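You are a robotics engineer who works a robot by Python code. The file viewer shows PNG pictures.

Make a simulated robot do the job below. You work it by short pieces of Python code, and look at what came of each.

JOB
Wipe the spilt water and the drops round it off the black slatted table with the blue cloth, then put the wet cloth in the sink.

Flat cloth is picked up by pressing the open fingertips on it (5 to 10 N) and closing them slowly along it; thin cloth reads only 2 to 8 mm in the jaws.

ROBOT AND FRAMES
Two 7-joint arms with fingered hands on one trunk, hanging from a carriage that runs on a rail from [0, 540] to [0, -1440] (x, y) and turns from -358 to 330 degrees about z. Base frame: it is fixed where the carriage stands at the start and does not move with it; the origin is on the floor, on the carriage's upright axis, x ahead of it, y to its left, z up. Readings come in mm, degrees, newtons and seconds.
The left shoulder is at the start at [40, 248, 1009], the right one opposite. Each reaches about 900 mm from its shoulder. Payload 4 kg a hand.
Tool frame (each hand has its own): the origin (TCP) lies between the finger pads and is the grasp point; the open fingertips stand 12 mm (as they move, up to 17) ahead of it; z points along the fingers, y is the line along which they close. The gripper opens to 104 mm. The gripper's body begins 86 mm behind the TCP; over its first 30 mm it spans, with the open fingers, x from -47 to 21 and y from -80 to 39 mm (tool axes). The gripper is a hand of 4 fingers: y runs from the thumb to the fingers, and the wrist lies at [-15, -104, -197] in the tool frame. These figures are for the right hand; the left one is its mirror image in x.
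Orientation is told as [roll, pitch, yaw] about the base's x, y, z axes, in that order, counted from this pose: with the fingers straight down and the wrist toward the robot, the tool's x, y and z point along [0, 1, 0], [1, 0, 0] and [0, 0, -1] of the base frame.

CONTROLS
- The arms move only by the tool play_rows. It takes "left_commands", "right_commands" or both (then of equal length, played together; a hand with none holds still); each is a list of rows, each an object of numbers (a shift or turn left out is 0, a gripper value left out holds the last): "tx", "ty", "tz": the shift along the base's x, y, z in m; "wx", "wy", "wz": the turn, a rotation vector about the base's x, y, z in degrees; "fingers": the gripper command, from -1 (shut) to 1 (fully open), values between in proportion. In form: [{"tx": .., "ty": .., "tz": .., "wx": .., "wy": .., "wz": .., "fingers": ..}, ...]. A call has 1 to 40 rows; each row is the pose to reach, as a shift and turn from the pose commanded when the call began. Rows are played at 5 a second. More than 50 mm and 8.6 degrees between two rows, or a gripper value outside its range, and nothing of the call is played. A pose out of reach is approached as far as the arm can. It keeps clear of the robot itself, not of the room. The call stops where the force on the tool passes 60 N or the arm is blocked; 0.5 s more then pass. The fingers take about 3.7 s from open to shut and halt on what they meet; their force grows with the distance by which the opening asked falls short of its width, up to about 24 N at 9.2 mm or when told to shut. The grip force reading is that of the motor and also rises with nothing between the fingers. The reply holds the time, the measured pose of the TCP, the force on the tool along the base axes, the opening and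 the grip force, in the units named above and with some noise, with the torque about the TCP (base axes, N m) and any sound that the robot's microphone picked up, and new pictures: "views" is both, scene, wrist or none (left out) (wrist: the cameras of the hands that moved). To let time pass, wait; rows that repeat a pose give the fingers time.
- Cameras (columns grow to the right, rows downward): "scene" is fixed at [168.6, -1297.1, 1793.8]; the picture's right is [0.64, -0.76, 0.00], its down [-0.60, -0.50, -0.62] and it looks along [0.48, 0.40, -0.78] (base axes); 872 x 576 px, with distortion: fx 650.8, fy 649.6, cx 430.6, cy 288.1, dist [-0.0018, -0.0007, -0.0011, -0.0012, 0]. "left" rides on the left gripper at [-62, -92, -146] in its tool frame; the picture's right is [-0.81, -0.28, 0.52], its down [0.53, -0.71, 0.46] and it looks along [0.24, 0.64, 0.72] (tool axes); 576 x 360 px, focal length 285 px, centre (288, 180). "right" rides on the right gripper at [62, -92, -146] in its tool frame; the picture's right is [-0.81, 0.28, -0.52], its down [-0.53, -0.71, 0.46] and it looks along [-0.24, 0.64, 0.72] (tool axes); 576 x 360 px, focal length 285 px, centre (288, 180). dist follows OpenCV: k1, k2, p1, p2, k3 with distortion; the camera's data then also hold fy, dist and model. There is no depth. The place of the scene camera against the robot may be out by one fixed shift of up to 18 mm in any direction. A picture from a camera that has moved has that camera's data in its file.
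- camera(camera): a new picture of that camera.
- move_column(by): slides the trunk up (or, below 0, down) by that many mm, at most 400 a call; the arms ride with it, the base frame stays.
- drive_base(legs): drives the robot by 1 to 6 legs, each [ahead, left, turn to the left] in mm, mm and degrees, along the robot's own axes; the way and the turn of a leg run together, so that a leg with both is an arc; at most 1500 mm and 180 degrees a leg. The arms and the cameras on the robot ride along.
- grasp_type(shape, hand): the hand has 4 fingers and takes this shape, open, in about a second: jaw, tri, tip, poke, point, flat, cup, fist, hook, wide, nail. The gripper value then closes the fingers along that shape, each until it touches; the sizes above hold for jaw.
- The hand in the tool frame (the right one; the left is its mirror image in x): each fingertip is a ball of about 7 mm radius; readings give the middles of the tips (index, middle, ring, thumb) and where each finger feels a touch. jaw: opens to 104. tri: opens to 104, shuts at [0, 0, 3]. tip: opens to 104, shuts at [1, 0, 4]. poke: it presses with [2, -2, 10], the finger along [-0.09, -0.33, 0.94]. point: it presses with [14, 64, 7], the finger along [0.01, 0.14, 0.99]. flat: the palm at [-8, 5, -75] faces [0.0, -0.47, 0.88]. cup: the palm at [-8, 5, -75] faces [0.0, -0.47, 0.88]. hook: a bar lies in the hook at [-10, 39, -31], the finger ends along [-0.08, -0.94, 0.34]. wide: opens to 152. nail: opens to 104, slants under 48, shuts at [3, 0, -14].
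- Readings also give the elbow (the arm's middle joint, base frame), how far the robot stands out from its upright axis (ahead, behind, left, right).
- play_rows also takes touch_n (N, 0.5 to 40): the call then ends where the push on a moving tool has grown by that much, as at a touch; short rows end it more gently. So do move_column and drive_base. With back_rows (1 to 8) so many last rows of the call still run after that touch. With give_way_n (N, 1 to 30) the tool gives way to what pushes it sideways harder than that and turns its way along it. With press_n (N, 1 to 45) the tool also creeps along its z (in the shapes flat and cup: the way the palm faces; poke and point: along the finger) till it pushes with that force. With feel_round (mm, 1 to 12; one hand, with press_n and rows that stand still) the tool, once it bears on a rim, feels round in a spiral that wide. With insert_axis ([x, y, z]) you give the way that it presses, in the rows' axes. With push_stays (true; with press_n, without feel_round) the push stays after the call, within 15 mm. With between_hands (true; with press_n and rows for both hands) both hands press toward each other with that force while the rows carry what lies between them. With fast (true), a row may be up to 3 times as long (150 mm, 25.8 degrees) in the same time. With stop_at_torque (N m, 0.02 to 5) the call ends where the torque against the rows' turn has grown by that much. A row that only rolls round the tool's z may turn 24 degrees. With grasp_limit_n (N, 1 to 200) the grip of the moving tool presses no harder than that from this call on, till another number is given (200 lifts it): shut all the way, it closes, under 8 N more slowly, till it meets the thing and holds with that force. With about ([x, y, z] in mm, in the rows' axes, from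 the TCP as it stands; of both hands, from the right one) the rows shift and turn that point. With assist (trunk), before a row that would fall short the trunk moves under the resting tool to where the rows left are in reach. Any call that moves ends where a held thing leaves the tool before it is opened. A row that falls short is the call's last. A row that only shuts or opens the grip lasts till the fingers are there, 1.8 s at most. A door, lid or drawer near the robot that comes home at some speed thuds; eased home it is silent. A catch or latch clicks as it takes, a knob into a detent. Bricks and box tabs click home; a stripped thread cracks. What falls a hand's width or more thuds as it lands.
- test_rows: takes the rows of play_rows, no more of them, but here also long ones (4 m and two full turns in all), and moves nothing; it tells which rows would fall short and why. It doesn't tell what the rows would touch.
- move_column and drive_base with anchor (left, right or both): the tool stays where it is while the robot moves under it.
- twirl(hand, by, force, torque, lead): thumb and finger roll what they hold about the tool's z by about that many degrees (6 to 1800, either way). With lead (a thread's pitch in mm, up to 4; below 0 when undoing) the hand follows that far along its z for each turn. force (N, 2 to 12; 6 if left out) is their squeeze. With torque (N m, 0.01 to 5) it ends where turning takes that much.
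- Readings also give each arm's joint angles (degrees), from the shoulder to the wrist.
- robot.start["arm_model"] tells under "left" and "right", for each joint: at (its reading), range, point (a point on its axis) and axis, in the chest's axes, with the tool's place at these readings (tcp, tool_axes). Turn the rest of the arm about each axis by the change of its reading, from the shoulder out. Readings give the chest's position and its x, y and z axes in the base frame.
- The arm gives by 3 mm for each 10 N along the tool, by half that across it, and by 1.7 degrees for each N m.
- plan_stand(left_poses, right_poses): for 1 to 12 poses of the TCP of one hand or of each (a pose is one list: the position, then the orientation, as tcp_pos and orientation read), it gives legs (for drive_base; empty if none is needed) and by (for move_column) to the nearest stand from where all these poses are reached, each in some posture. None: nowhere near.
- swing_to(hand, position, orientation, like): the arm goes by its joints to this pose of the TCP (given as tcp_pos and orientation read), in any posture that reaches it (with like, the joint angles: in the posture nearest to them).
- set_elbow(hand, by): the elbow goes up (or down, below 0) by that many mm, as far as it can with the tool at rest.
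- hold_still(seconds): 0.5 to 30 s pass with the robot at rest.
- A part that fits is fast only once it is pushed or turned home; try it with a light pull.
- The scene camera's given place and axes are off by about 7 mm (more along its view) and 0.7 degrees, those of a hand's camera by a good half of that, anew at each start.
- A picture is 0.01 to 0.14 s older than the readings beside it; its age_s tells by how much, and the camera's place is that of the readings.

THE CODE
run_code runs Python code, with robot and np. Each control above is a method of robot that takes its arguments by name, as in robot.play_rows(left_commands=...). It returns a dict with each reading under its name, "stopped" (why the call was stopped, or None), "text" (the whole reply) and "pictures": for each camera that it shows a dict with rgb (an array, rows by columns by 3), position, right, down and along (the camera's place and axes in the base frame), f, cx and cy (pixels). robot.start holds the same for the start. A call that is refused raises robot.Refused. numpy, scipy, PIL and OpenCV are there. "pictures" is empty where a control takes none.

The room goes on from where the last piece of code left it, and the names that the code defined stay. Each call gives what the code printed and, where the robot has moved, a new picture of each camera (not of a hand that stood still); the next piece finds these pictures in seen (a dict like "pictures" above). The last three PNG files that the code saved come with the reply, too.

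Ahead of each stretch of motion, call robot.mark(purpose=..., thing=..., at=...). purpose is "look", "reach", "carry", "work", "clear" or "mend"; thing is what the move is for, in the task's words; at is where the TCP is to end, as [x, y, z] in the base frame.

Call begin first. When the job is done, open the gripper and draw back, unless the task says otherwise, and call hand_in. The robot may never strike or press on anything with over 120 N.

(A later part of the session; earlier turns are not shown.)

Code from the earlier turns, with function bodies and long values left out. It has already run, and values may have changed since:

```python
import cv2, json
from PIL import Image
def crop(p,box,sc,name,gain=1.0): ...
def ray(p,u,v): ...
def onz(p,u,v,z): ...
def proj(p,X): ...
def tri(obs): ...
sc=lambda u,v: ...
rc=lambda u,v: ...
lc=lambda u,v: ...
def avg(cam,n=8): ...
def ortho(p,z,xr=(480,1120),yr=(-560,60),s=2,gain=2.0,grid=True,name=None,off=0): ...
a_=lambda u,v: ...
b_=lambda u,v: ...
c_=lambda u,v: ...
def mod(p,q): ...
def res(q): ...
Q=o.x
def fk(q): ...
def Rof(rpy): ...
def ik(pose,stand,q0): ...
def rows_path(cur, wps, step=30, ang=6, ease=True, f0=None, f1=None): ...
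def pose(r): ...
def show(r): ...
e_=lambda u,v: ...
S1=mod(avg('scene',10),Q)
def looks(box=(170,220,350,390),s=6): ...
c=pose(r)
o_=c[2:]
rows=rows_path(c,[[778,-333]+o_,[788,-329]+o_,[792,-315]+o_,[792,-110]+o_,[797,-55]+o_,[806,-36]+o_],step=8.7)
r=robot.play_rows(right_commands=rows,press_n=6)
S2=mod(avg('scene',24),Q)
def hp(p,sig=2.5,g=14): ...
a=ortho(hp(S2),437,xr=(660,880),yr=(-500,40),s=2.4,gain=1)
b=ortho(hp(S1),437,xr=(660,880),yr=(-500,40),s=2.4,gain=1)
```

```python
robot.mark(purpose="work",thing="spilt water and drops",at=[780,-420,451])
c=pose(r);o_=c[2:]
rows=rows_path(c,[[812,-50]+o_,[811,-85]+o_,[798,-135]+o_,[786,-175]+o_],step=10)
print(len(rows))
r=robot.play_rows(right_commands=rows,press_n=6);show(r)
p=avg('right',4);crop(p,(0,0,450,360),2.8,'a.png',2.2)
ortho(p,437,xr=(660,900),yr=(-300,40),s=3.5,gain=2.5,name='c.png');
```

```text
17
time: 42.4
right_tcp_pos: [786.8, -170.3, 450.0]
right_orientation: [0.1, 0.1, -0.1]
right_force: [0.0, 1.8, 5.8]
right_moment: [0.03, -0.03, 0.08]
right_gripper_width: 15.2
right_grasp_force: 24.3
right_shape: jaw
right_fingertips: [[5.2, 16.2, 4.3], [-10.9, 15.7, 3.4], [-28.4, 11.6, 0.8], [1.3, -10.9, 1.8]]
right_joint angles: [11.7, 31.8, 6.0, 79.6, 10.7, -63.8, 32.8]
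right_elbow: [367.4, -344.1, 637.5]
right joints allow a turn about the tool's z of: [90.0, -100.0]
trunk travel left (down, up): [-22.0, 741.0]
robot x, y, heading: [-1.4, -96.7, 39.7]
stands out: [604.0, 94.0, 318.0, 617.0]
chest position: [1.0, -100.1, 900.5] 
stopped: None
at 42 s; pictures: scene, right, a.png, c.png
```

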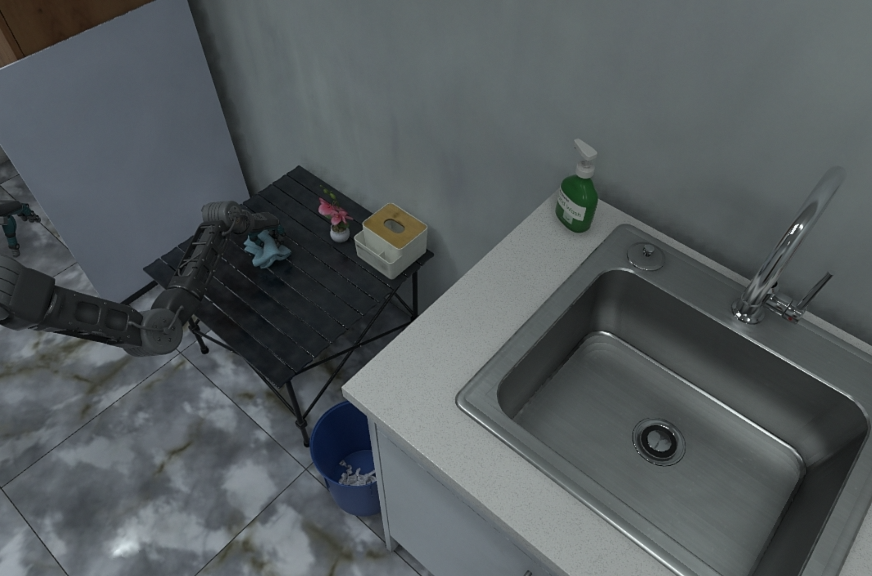

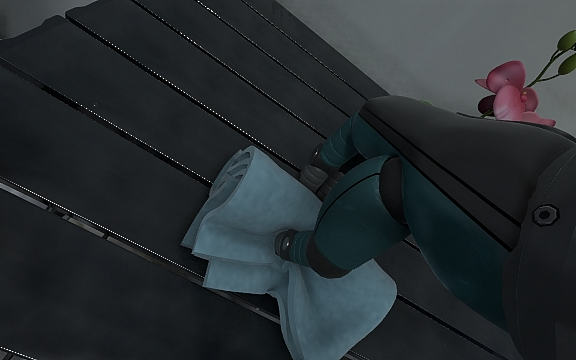

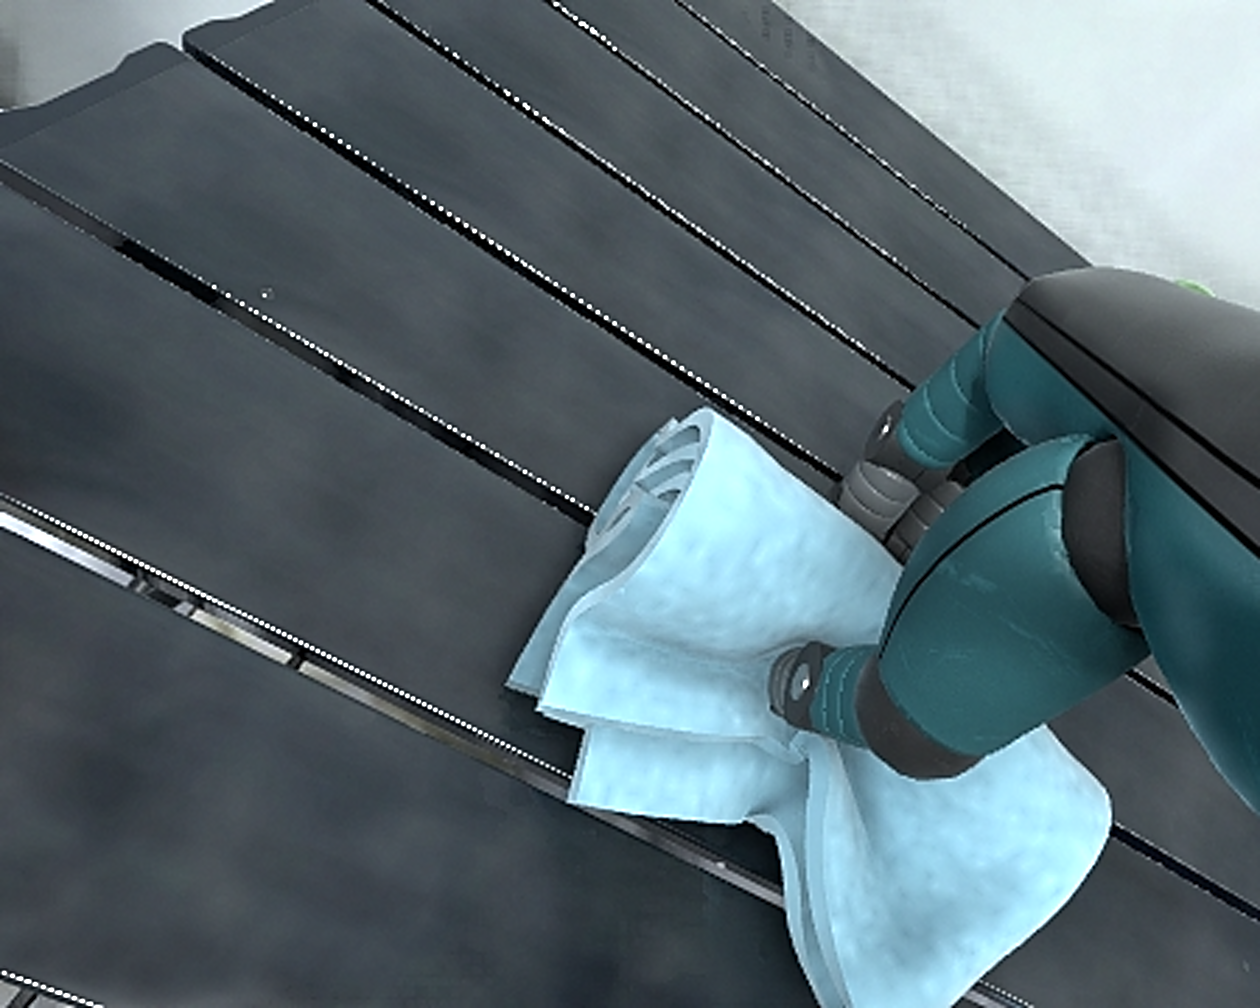

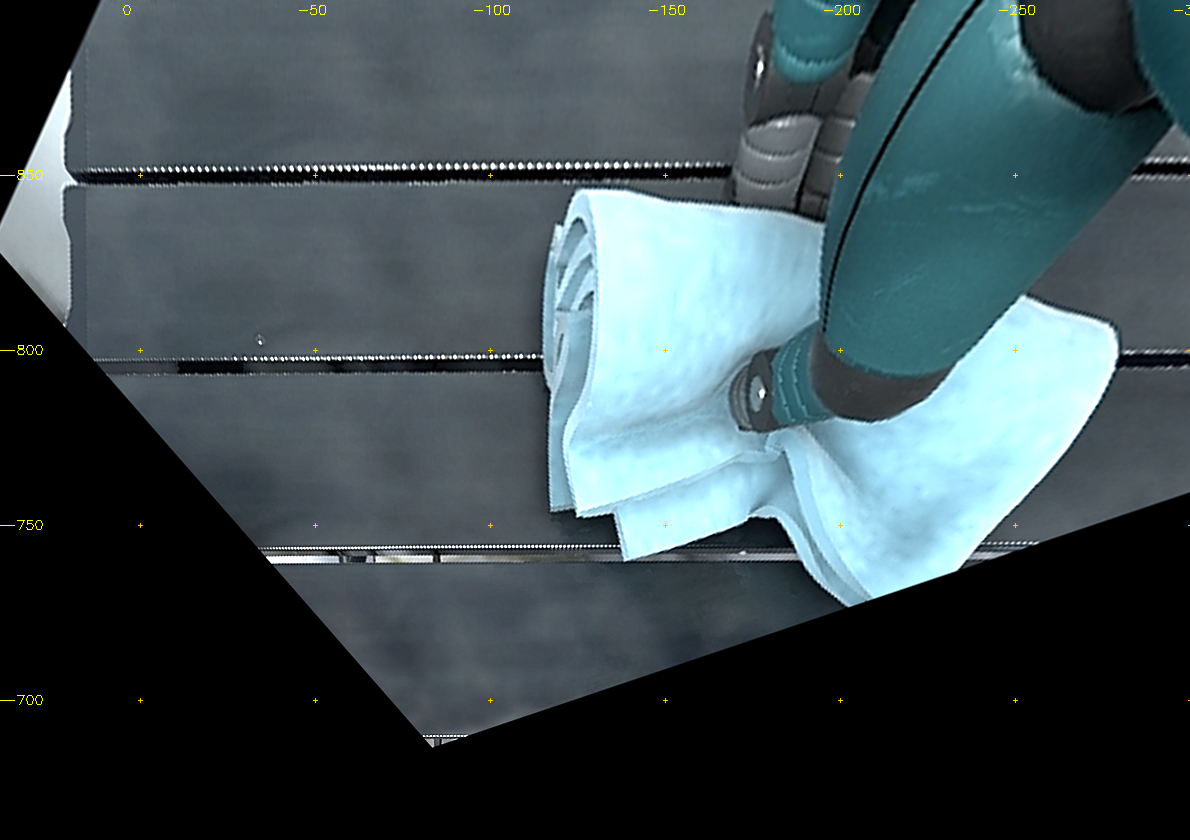

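```python
robot.mark(purpose="work",thing="spilt water and drops",at=[786,-175,451])
c=pose(r);o_=c[2:]
rows=rows_path(c,[[812,-110]+o_,[823,-60]+o_,[823,-36]+o_,[818,-26]+o_,[812,-32]+o_,[808,-70]+o_,[797,-130]+o_,[786,-175]+o_],step=12)
print(len(rows))
r=robot.play_rows(right_commands=rows,press_n=6);show(r)
p=avg('right',4);crop(p,(0,0,450,360),2.8,'a.png',2.2)
```

```text
28
time: 48.5
right_tcp_pos: [786.2, -175.5, 449.9]
right_orientation: [0.1, 0.1, -0.1]
right_force: [0.0, 1.8, 5.9]
right_moment: [0.03, -0.04, 0.05]
right_gripper_width: 15.2
right_grasp_force: 24.2
right_shape: jaw
right_fingertips: [[5.2, 16.2, 4.3], [-10.9, 15.7, 3.4], [-28.4, 11.6, 0.8], [0.2, -11.4, 1.4]]
right_joint angles: [11.2, 31.5, 7.2, 79.8, 10.7, -63.8, 31.7]
right_elbow: [363.8, -343.1, 636.9]
right joints allow a turn about the tool's z of: [90.0, -90.0]
trunk travel left (down, up): [-22.0, 741.0]
robot x, y, heading: [-1.4, -96.7, 39.7]
stands out: [600.0, 94.0, 319.0, 620.0]
chest position: [0.9, -100.1, 900.5] 
stopped: None
at 48 s; pictures: scene, right, a.png
```

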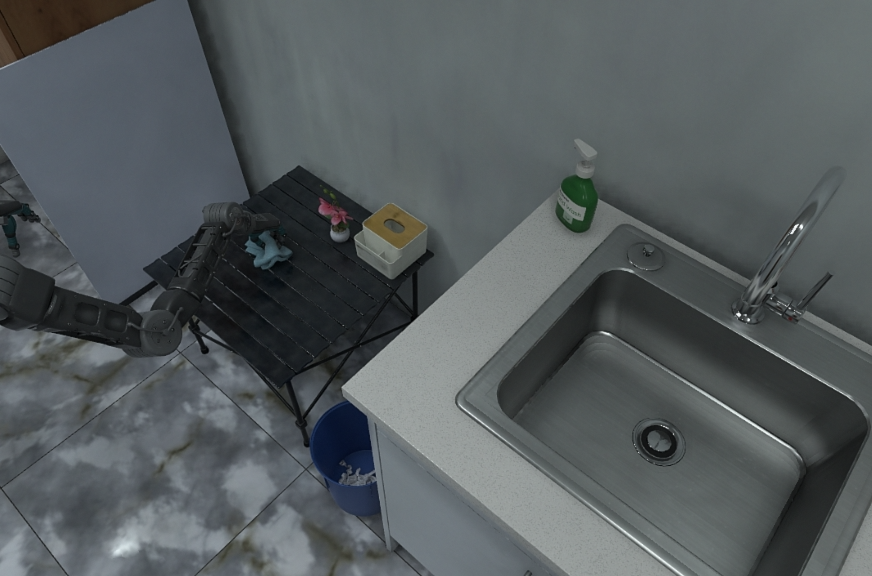

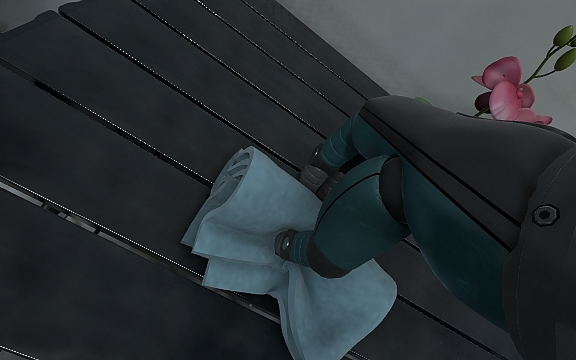

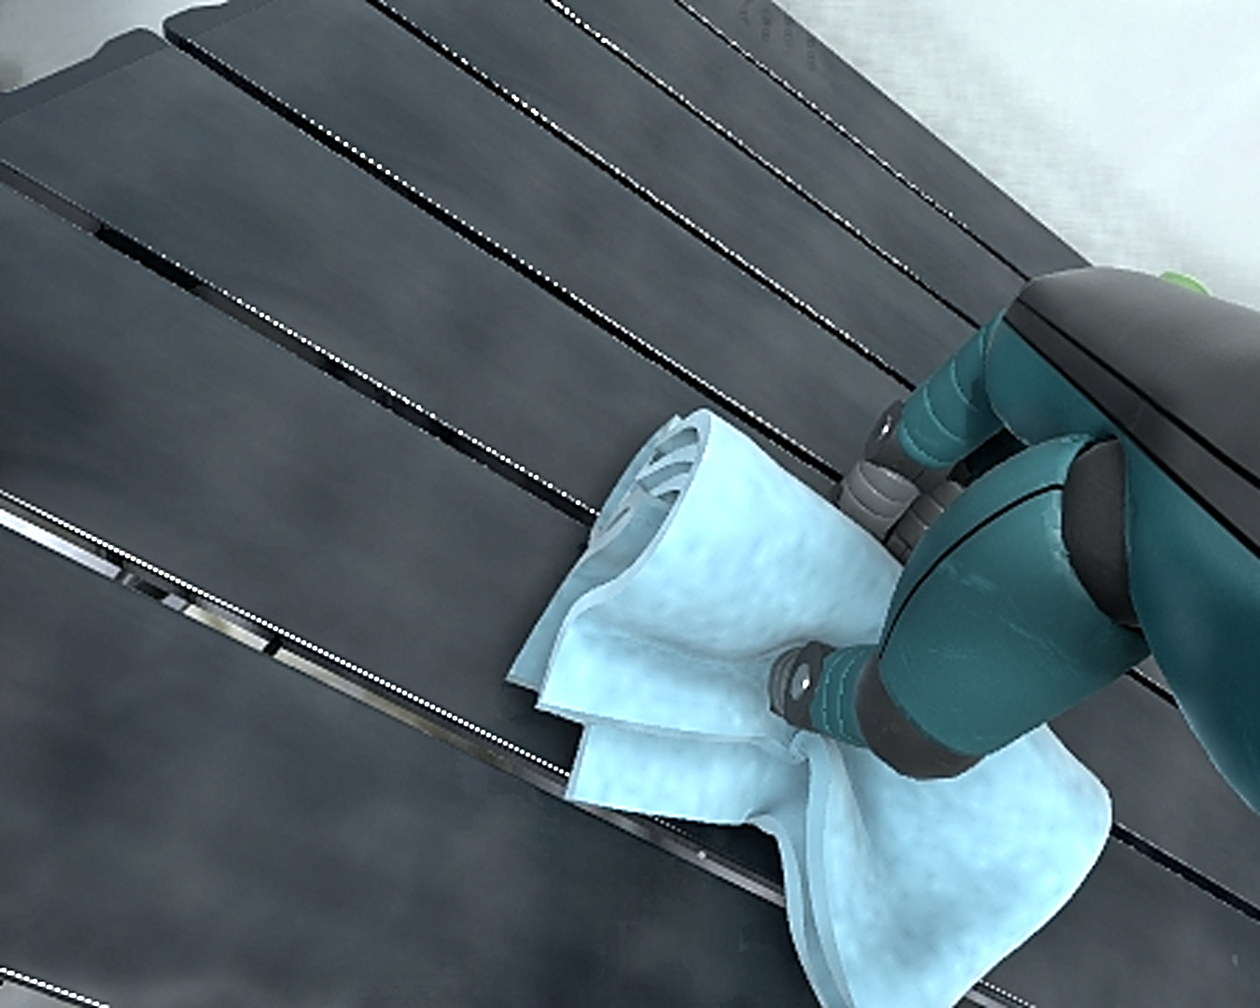

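```python
print(onz(p,1235/2.8,960/2.8,437),onz(p,702/2.8,855/2.8,437),onz(p,702/2.8,855/2.8,0))
robot.mark(purpose="work",thing="spilt water and drops",at=[780,-425,451])
c=pose(r);o_=c[2:]
rows=rows_path(c,[[774,-215]+o_,[768,-255]+o_,[769,-295]+o_,[774,-335]+o_],step=10)
print(len(rows))
r=robot.play_rows(right_commands=rows,press_n=6);show(r)
p=avg('right',4);crop(p,(0,0,500,360),2.8,'a.png',2.2)
```

```text
[ 780.52594318 -334.48379605  437.        ] [ 741.92792188 -173.15453463  437.        ] [ 869.87342225 -336.2205223     0.        ]
19
time: 52.7
right_tcp_pos: [773.2, -336.4, 450.6]
right_orientation: [0.0, 0.2, -0.1]
right_force: [-0.4, 1.7, 5.6]
right_moment: [0.01, 0.02, 0.04]
right_gripper_width: 15.2
right_grasp_force: 24.5
right_shape: jaw
right_fingertips: [[5.2, 16.2, 4.3], [-10.9, 15.7, 3.4], [-28.4, 11.6, 0.8], [0.2, -11.4, 1.4]]
right_joint angles: [-7.0, 39.5, 24.0, 82.5, 27.2, -57.5, 19.8]
right_elbow: [326.4, -430.9, 658.3]
right joints allow a turn about the tool's z of: [120.0, -90.0]
trunk travel left (down, up): [-22.0, 741.0]
robot x, y, heading: [-1.4, -96.7, 39.7]
stands out: [536.0, 94.0, 319.0, 735.0]
chest position: [0.7, -100.3, 900.4] 
stopped: None
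at 53 s; pictures: scene, right, a.png
```

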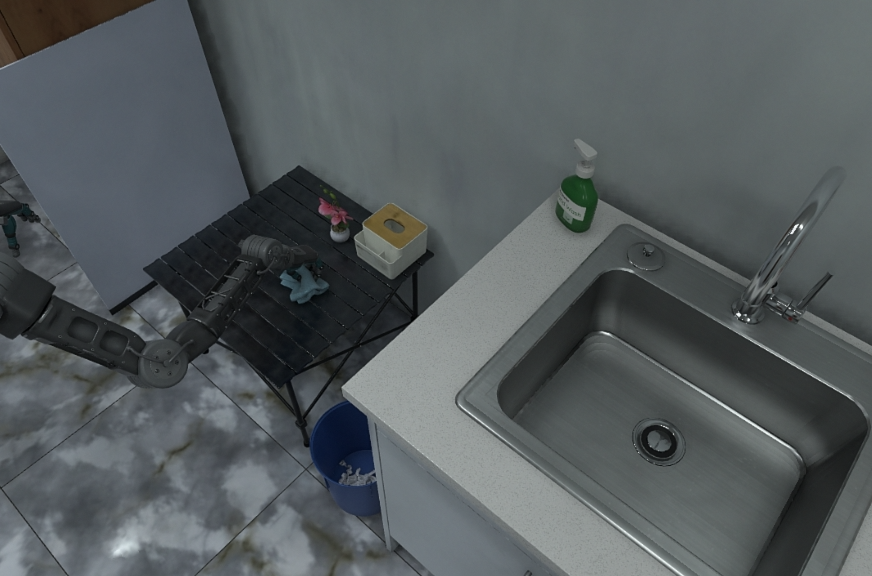

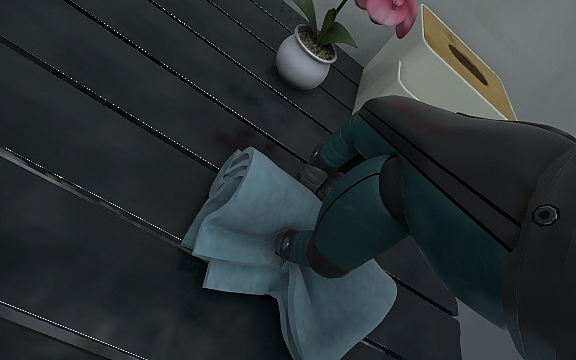

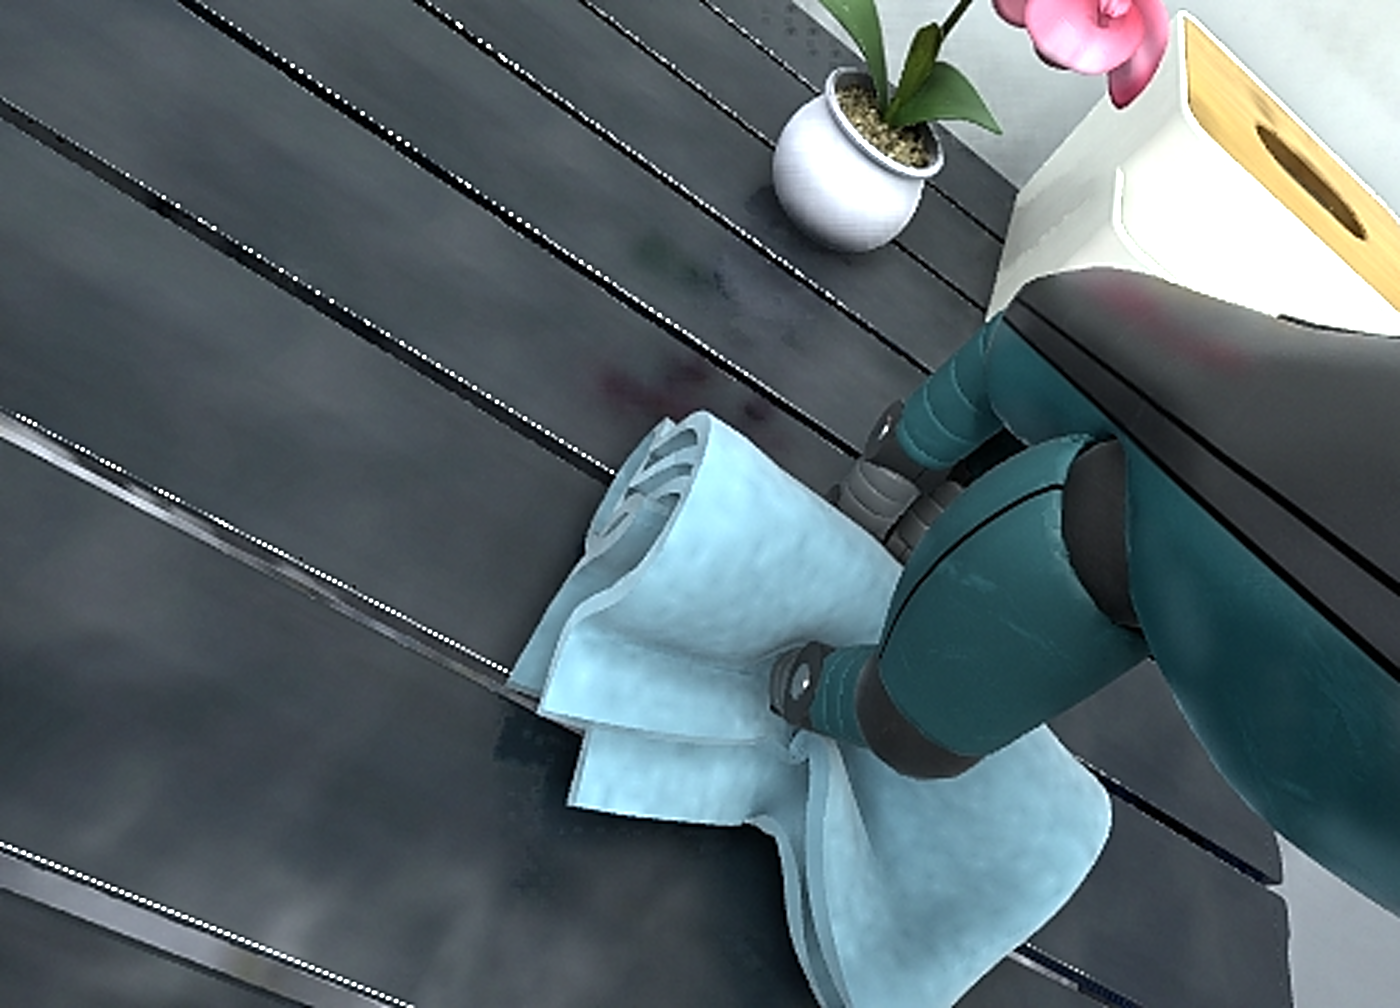

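```python
robot.mark(purpose="work",thing="spilt water and drops",at=[778,-438,451])
c=pose(r);o_=c[2:]
rows=rows_path(c,[[785,-352]+o_,[786,-385]+o_,[782,-415]+o_,[778,-438]+o_],step=7.5)
print(len(rows))
r=robot.play_rows(right_commands=rows,press_n=6);show(r)
p=avg('right',4);crop(p,(0,0,500,360),2.8,'a.png',2.2)
for yaw in [0,-20,-40]:
    print(yaw,robot.plan_stand(right_poses=[[740,-1160,1000,0,0,yaw],[750,-1170,745,0,0,yaw]])['text'])
```

```text
17
time: 56.7
right_tcp_pos: [778.2, -437.1, 449.7]
right_orientation: [0.0, 0.1, -0.1]
right_force: [0.1, 3.2, 6.0]
right_moment: [0.0, 0.02, 0.04]
right_gripper_width: 15.2
right_grasp_force: 23.4
right_shape: jaw
right_fingertips: [[5.2, 16.2, 4.3], [-10.9, 15.7, 3.4], [-28.4, 11.6, 0.8], [0.2, -11.4, 1.4]]
right_joint angles: [-12.7, 43.8, 32.8, 73.9, 39.5, -52.1, 6.6]
right_elbow: [323.0, -465.1, 678.9]
right joints allow a turn about the tool's z of: [110.0, -60.0]
trunk travel left (down, up): [-22.0, 741.0]
robot x, y, heading: [-1.4, -96.7, 39.7]
stands out: [536.0, 94.0, 318.0, 816.0]
chest position: [0.9, -100.2, 900.5] 
stopped: None
0 legs: [[-429.0, -516.9, 0.0]]
by: 100.0
-20 legs: [[-410.2, -494.2, 0.0]]
by: 100.0
-40 legs: [[-397.7, -479.1, 0.0]]
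by: 100.0
at 57 s; pictures: scene, right, a.png
```

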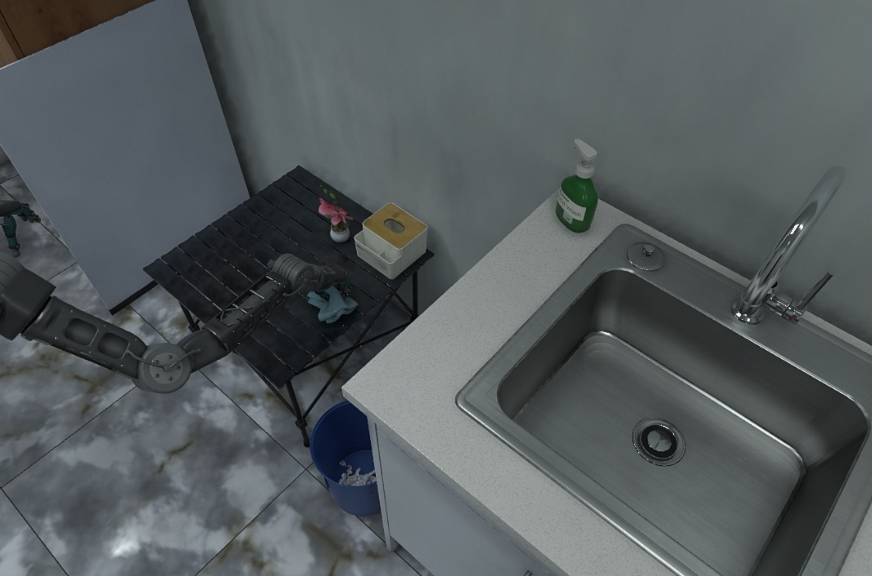

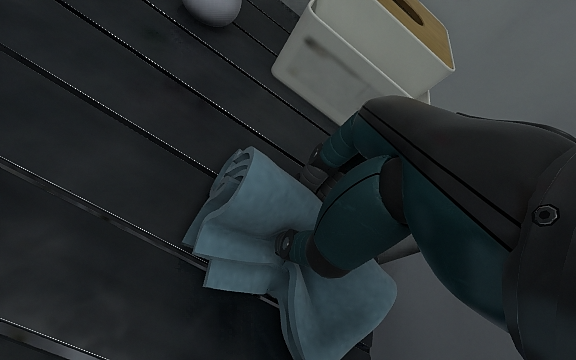

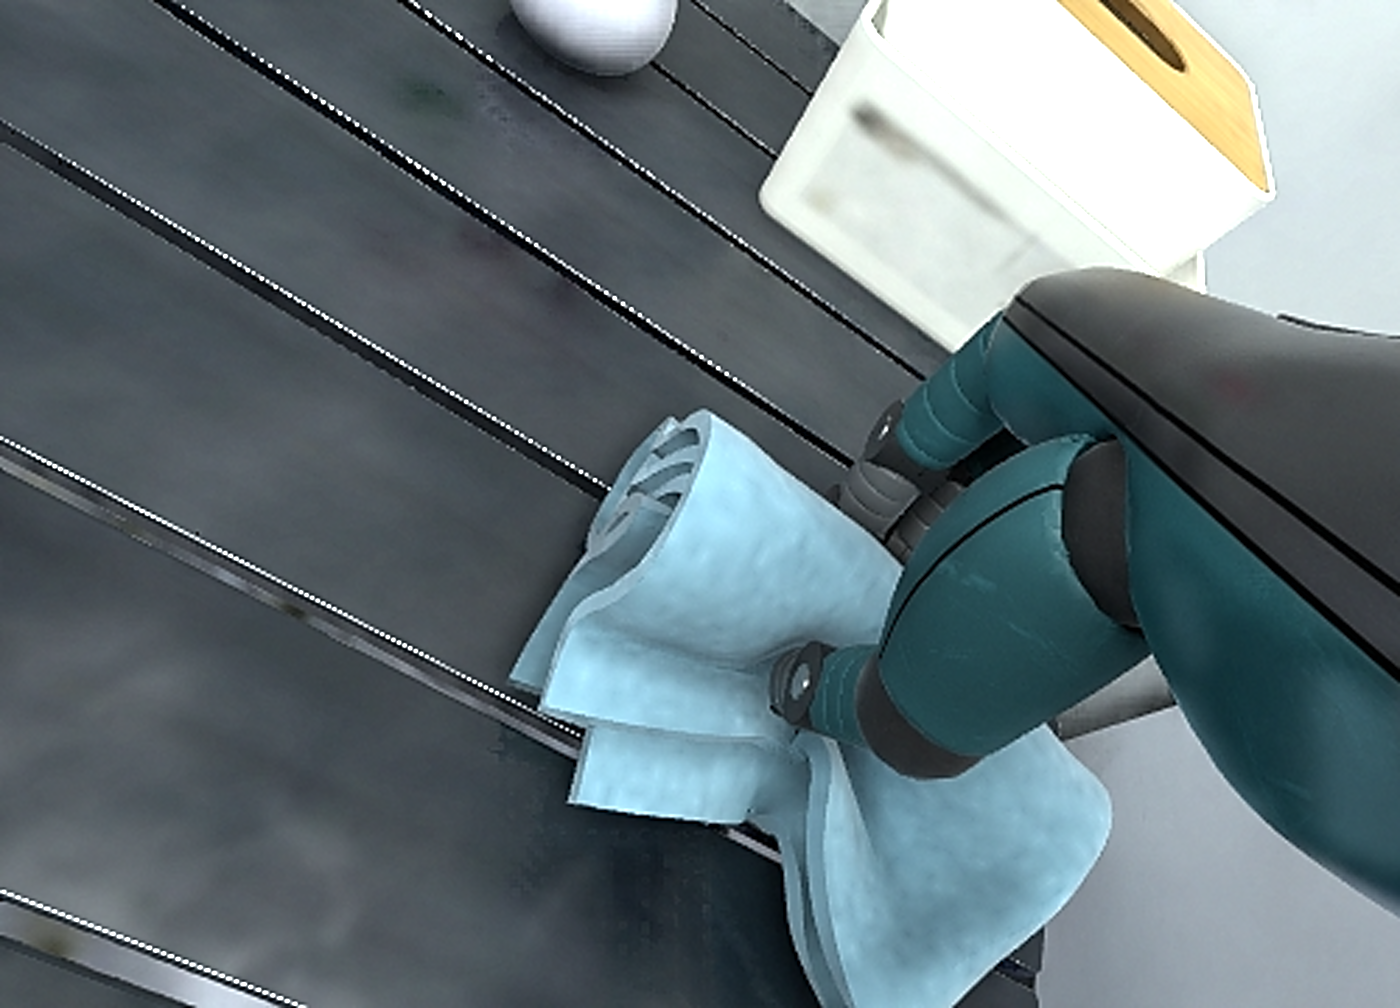

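```python
robot.mark(purpose="carry",thing="wet blue cloth",at=[745,-1180,745])
c=pose(r)
rows=rows_path(c,[[777,-437,475,0,0,0],[760,-430,540,0,0,0],[725,-410,640,0,0,0]],step=30)
r=robot.play_rows(right_commands=rows);show(r)
p=avg('right',6);crop(p,(0,0,500,360),2.8,'a.png',2.2)
S3=mod(avg('scene',20),Q)
ortho(hp(S3),437,xr=(500,960),yr=(-540,40),s=2.3,gain=1,name='b.png');
q=np.array(r['right_joint angles'])
for w in [[725,-1180,1010,0,0,0],[740,-1180,880,0,7,0],[750,-1180,735,0,12,0]]:
    q,e,el,wr,d=ik(w,(-870,39.7,1270),q);print(w,q.round(),round(e,1),el.round(),wr.round(),round(d))
```

```text
time: 59.0
right_tcp_pos: [722.7, -412.4, 636.4]
right_orientation: [-0.1, 0.4, -0.3]
right_force: [-0.1, -0.5, -1.0]
right_moment: [0.03, -0.03, 0.02]
right_gripper_width: 15.0
right_grasp_force: 23.9
right_shape: jaw
right_fingertips: [[5.2, 16.2, 4.3], [-10.9, 15.7, 3.4], [-28.4, 11.6, 0.8], [0.2, -11.4, 1.4]]
right_joint angles: [-24.0, 46.8, 51.7, 104.3, 42.8, -79.6, 16.5]
right_elbow: [298.1, -499.7, 705.7]
right joints allow a turn about the tool's z of: [70.0, -130.0]
trunk travel left (down, up): [-22.0, 741.0]
robot x, y, heading: [-1.4, -96.7, 39.7]
stands out: [535.0, 96.0, 319.0, 762.0]
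chest position: [1.1, -101.6, 899.3] 
stopped: None
[725, -1180, 1010, 0, 0, 0] [-24.  47.  52. 104.  43. -79.  17.] 0.0 [  302. -1272.  1076.] [  621. -1195.  1207.] 464
[740, -1180, 880, 0, 7, 0] [-18.  45.  37.  88.  40. -69.  13.] 0.0 [  313. -1250.  1058.] [  660. -1195.  1088.] 529
[750, -1180, 735, 0, 12, 0] [ -2.  41.  24.  61.  37. -55.   4.] 0.0 [  346. -1194.  1032.] [  689. -1195.   950.] 614
at 59 s; pictures: scene, right, a.png, b.png
```

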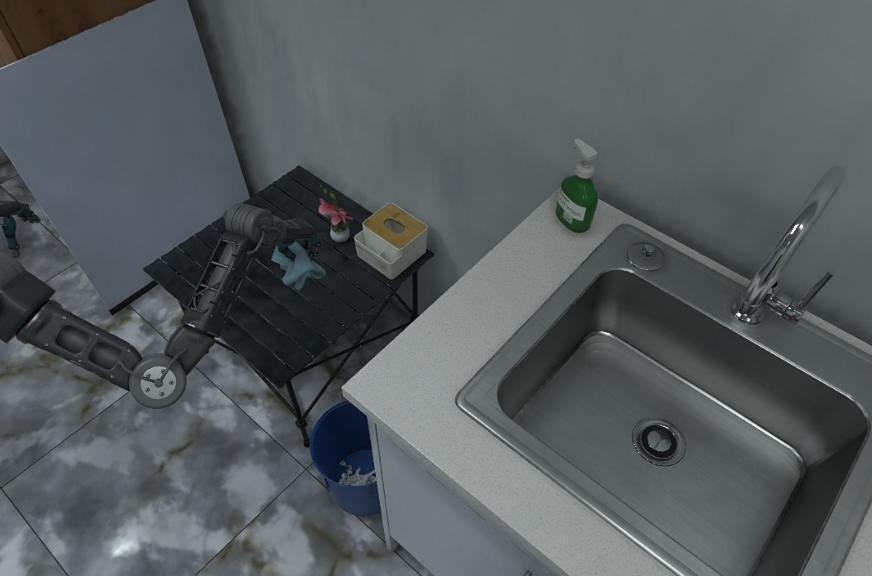

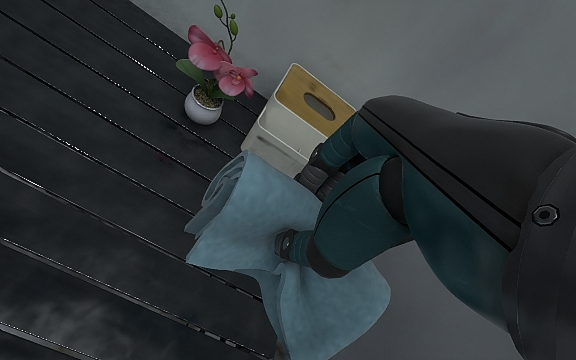

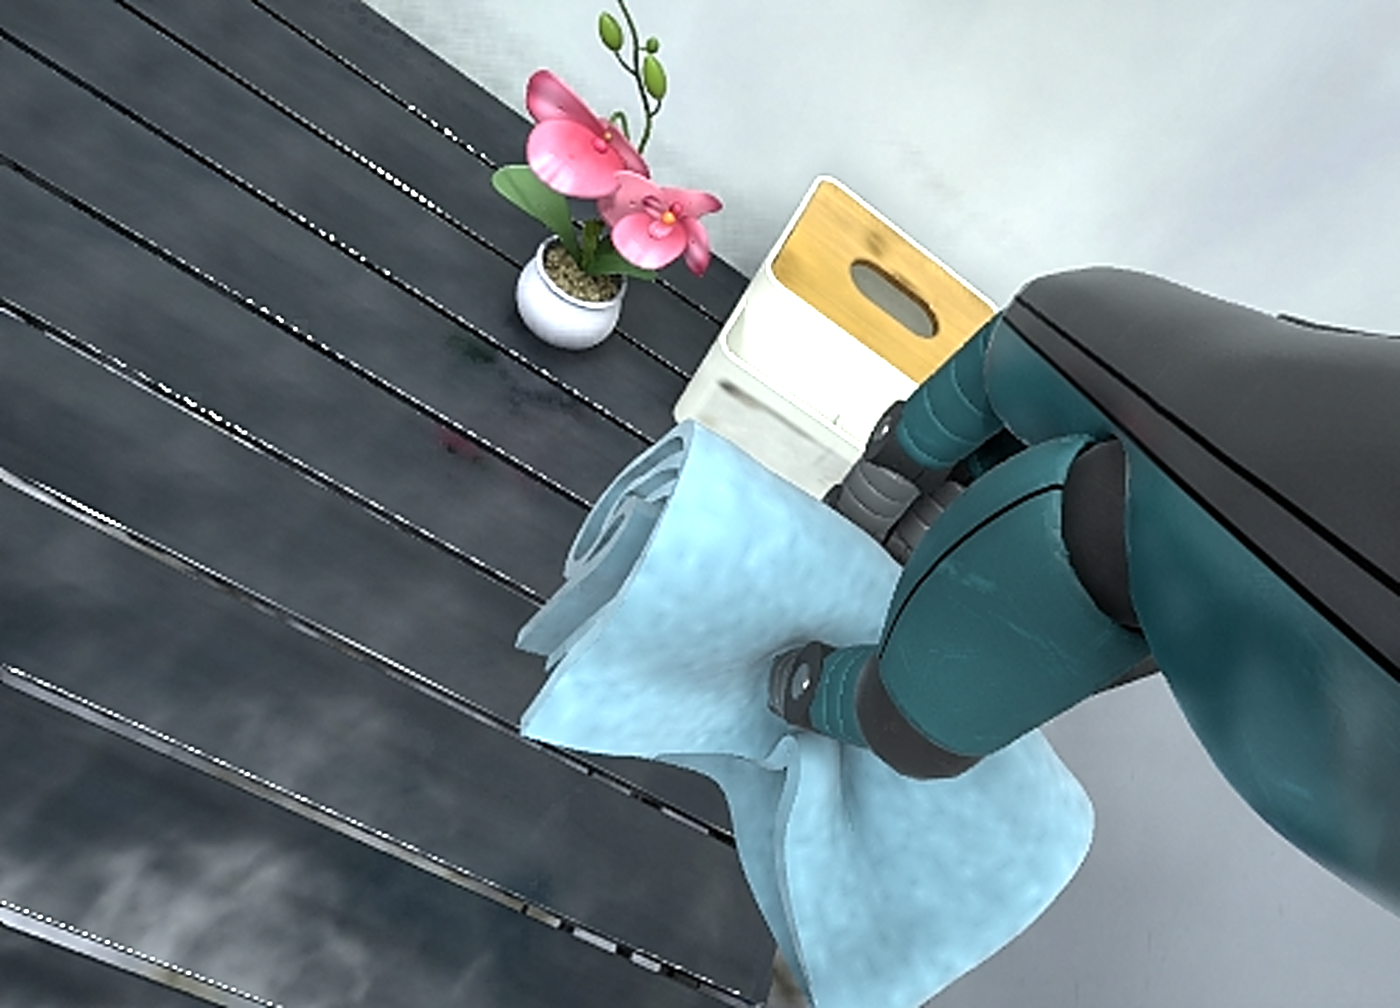

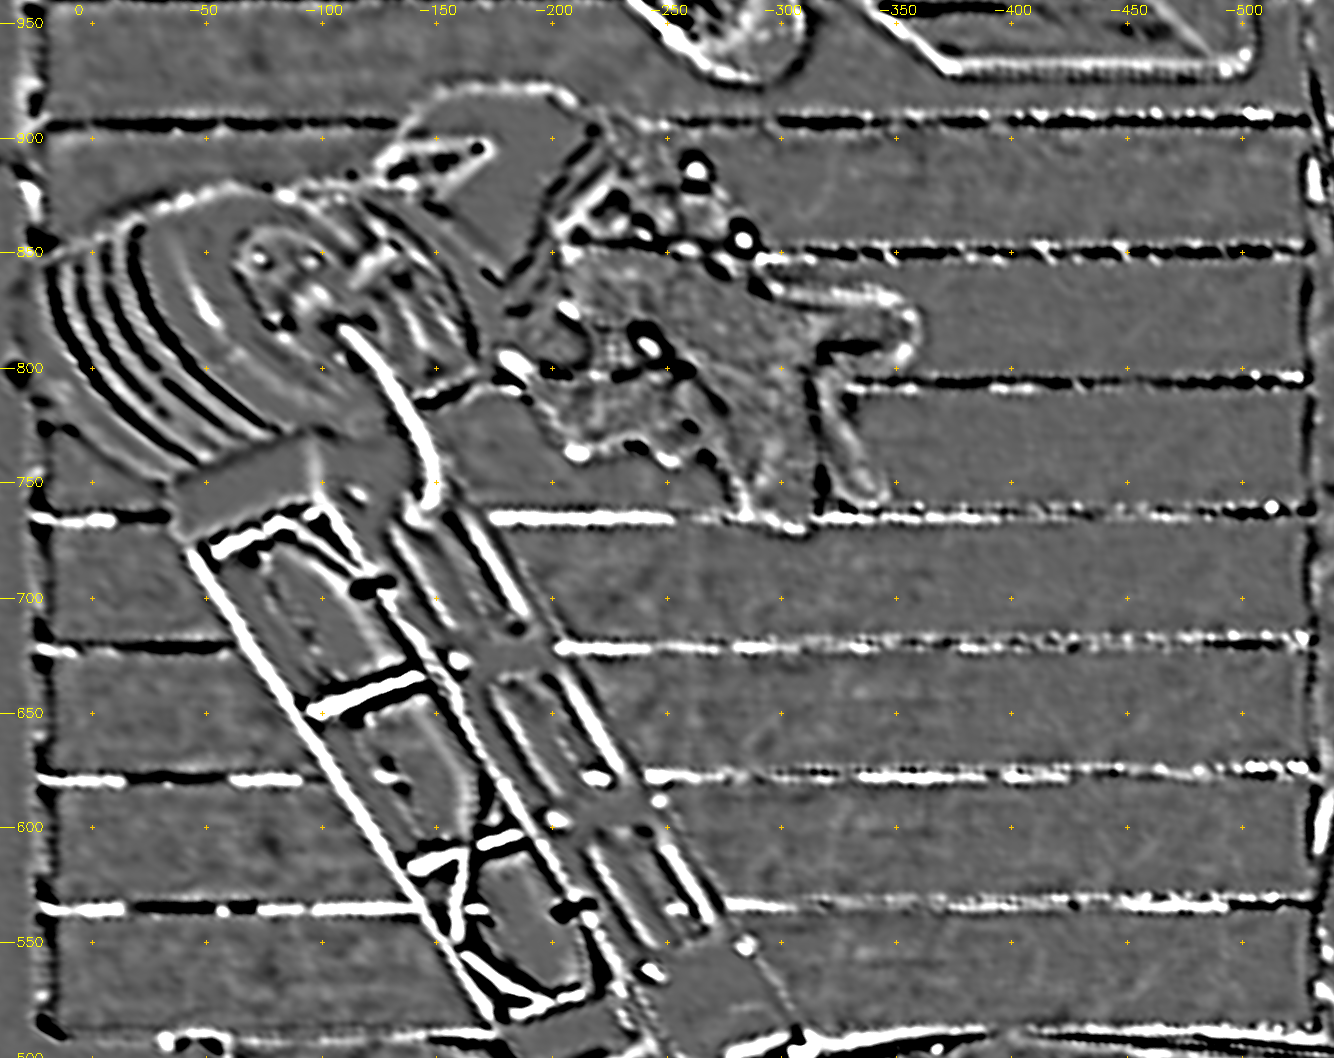

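```python
robot.mark(purpose="carry",thing="wet blue cloth",at=[745,-1180,745])
r=robot.move_column(by=385);print(r['text'])
R4=avg('right',3);crop(R4,(0,0,576,360),2.5,'a.png',1.6)
S4=mod(avg('scene',20),Q)
ortho(hp(S4),437,xr=(500,1080),yr=(-540,40),s=2.1,gain=1,name='b.png');
crop(S4,(130,60,450,400),3.5,'c.png',1.6)
```

```text
time: 64.3
left_tcp_pos: [344.0, 204.5, 952.4]
left_orientation: [0.0, 0.0, 39.6]
left_force: [0.8, 0.8, -0.1]
left_moment: [-0.04, -0.01, 0.01]
left_gripper_width: 103.4
left_grasp_force: 0.1
left_shape: jaw
left_fingertips: [[-5.0, 57.8, 2.2], [11.0, 59.5, 4.1], [28.3, 60.1, -0.1], [0.0, -59.1, 2.1]]
left_joint angles: [12.4, 2.0, -38.8, 117.1, -13.8, -96.2, 35.2]
left_elbow: [-49.5, 171.6, 973.8]
right_tcp_pos: [723.0, -410.7, 1020.7]
right_orientation: [0.0, 0.5, -0.2]
right_force: [-0.2, -0.2, -0.9]
right_moment: [-0.01, -0.07, 0.02]
right_gripper_width: 15.0
right_grasp_force: 24.5
right_shape: jaw
right_fingertips: [[5.2, 16.2, 4.3], [-10.9, 15.7, 3.4], [-28.4, 11.6, 0.8], [0.2, -11.4, 1.4]]
right_joint angles: [-23.8, 46.7, 51.5, 104.1, 42.7, -79.5, 16.4]
right_elbow: [302.1, -504.7, 1091.3]
trunk travel left (down, up): [-407.0, 356.0]
robot x, y, heading: [-1.4, -96.7, 39.7]
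stands out: [535.0, 96.0, 319.0, 762.0]
chest position: [-0.3, -99.6, 1286.3]
chest axes: [[0.7695, 0.6387, 0.0], [-0.6387, 0.7695, 0.0], [0.0, 0.0, 1.0]]
at 64 s; pictures: scene, right, left, a.png, b.png, c.png
```

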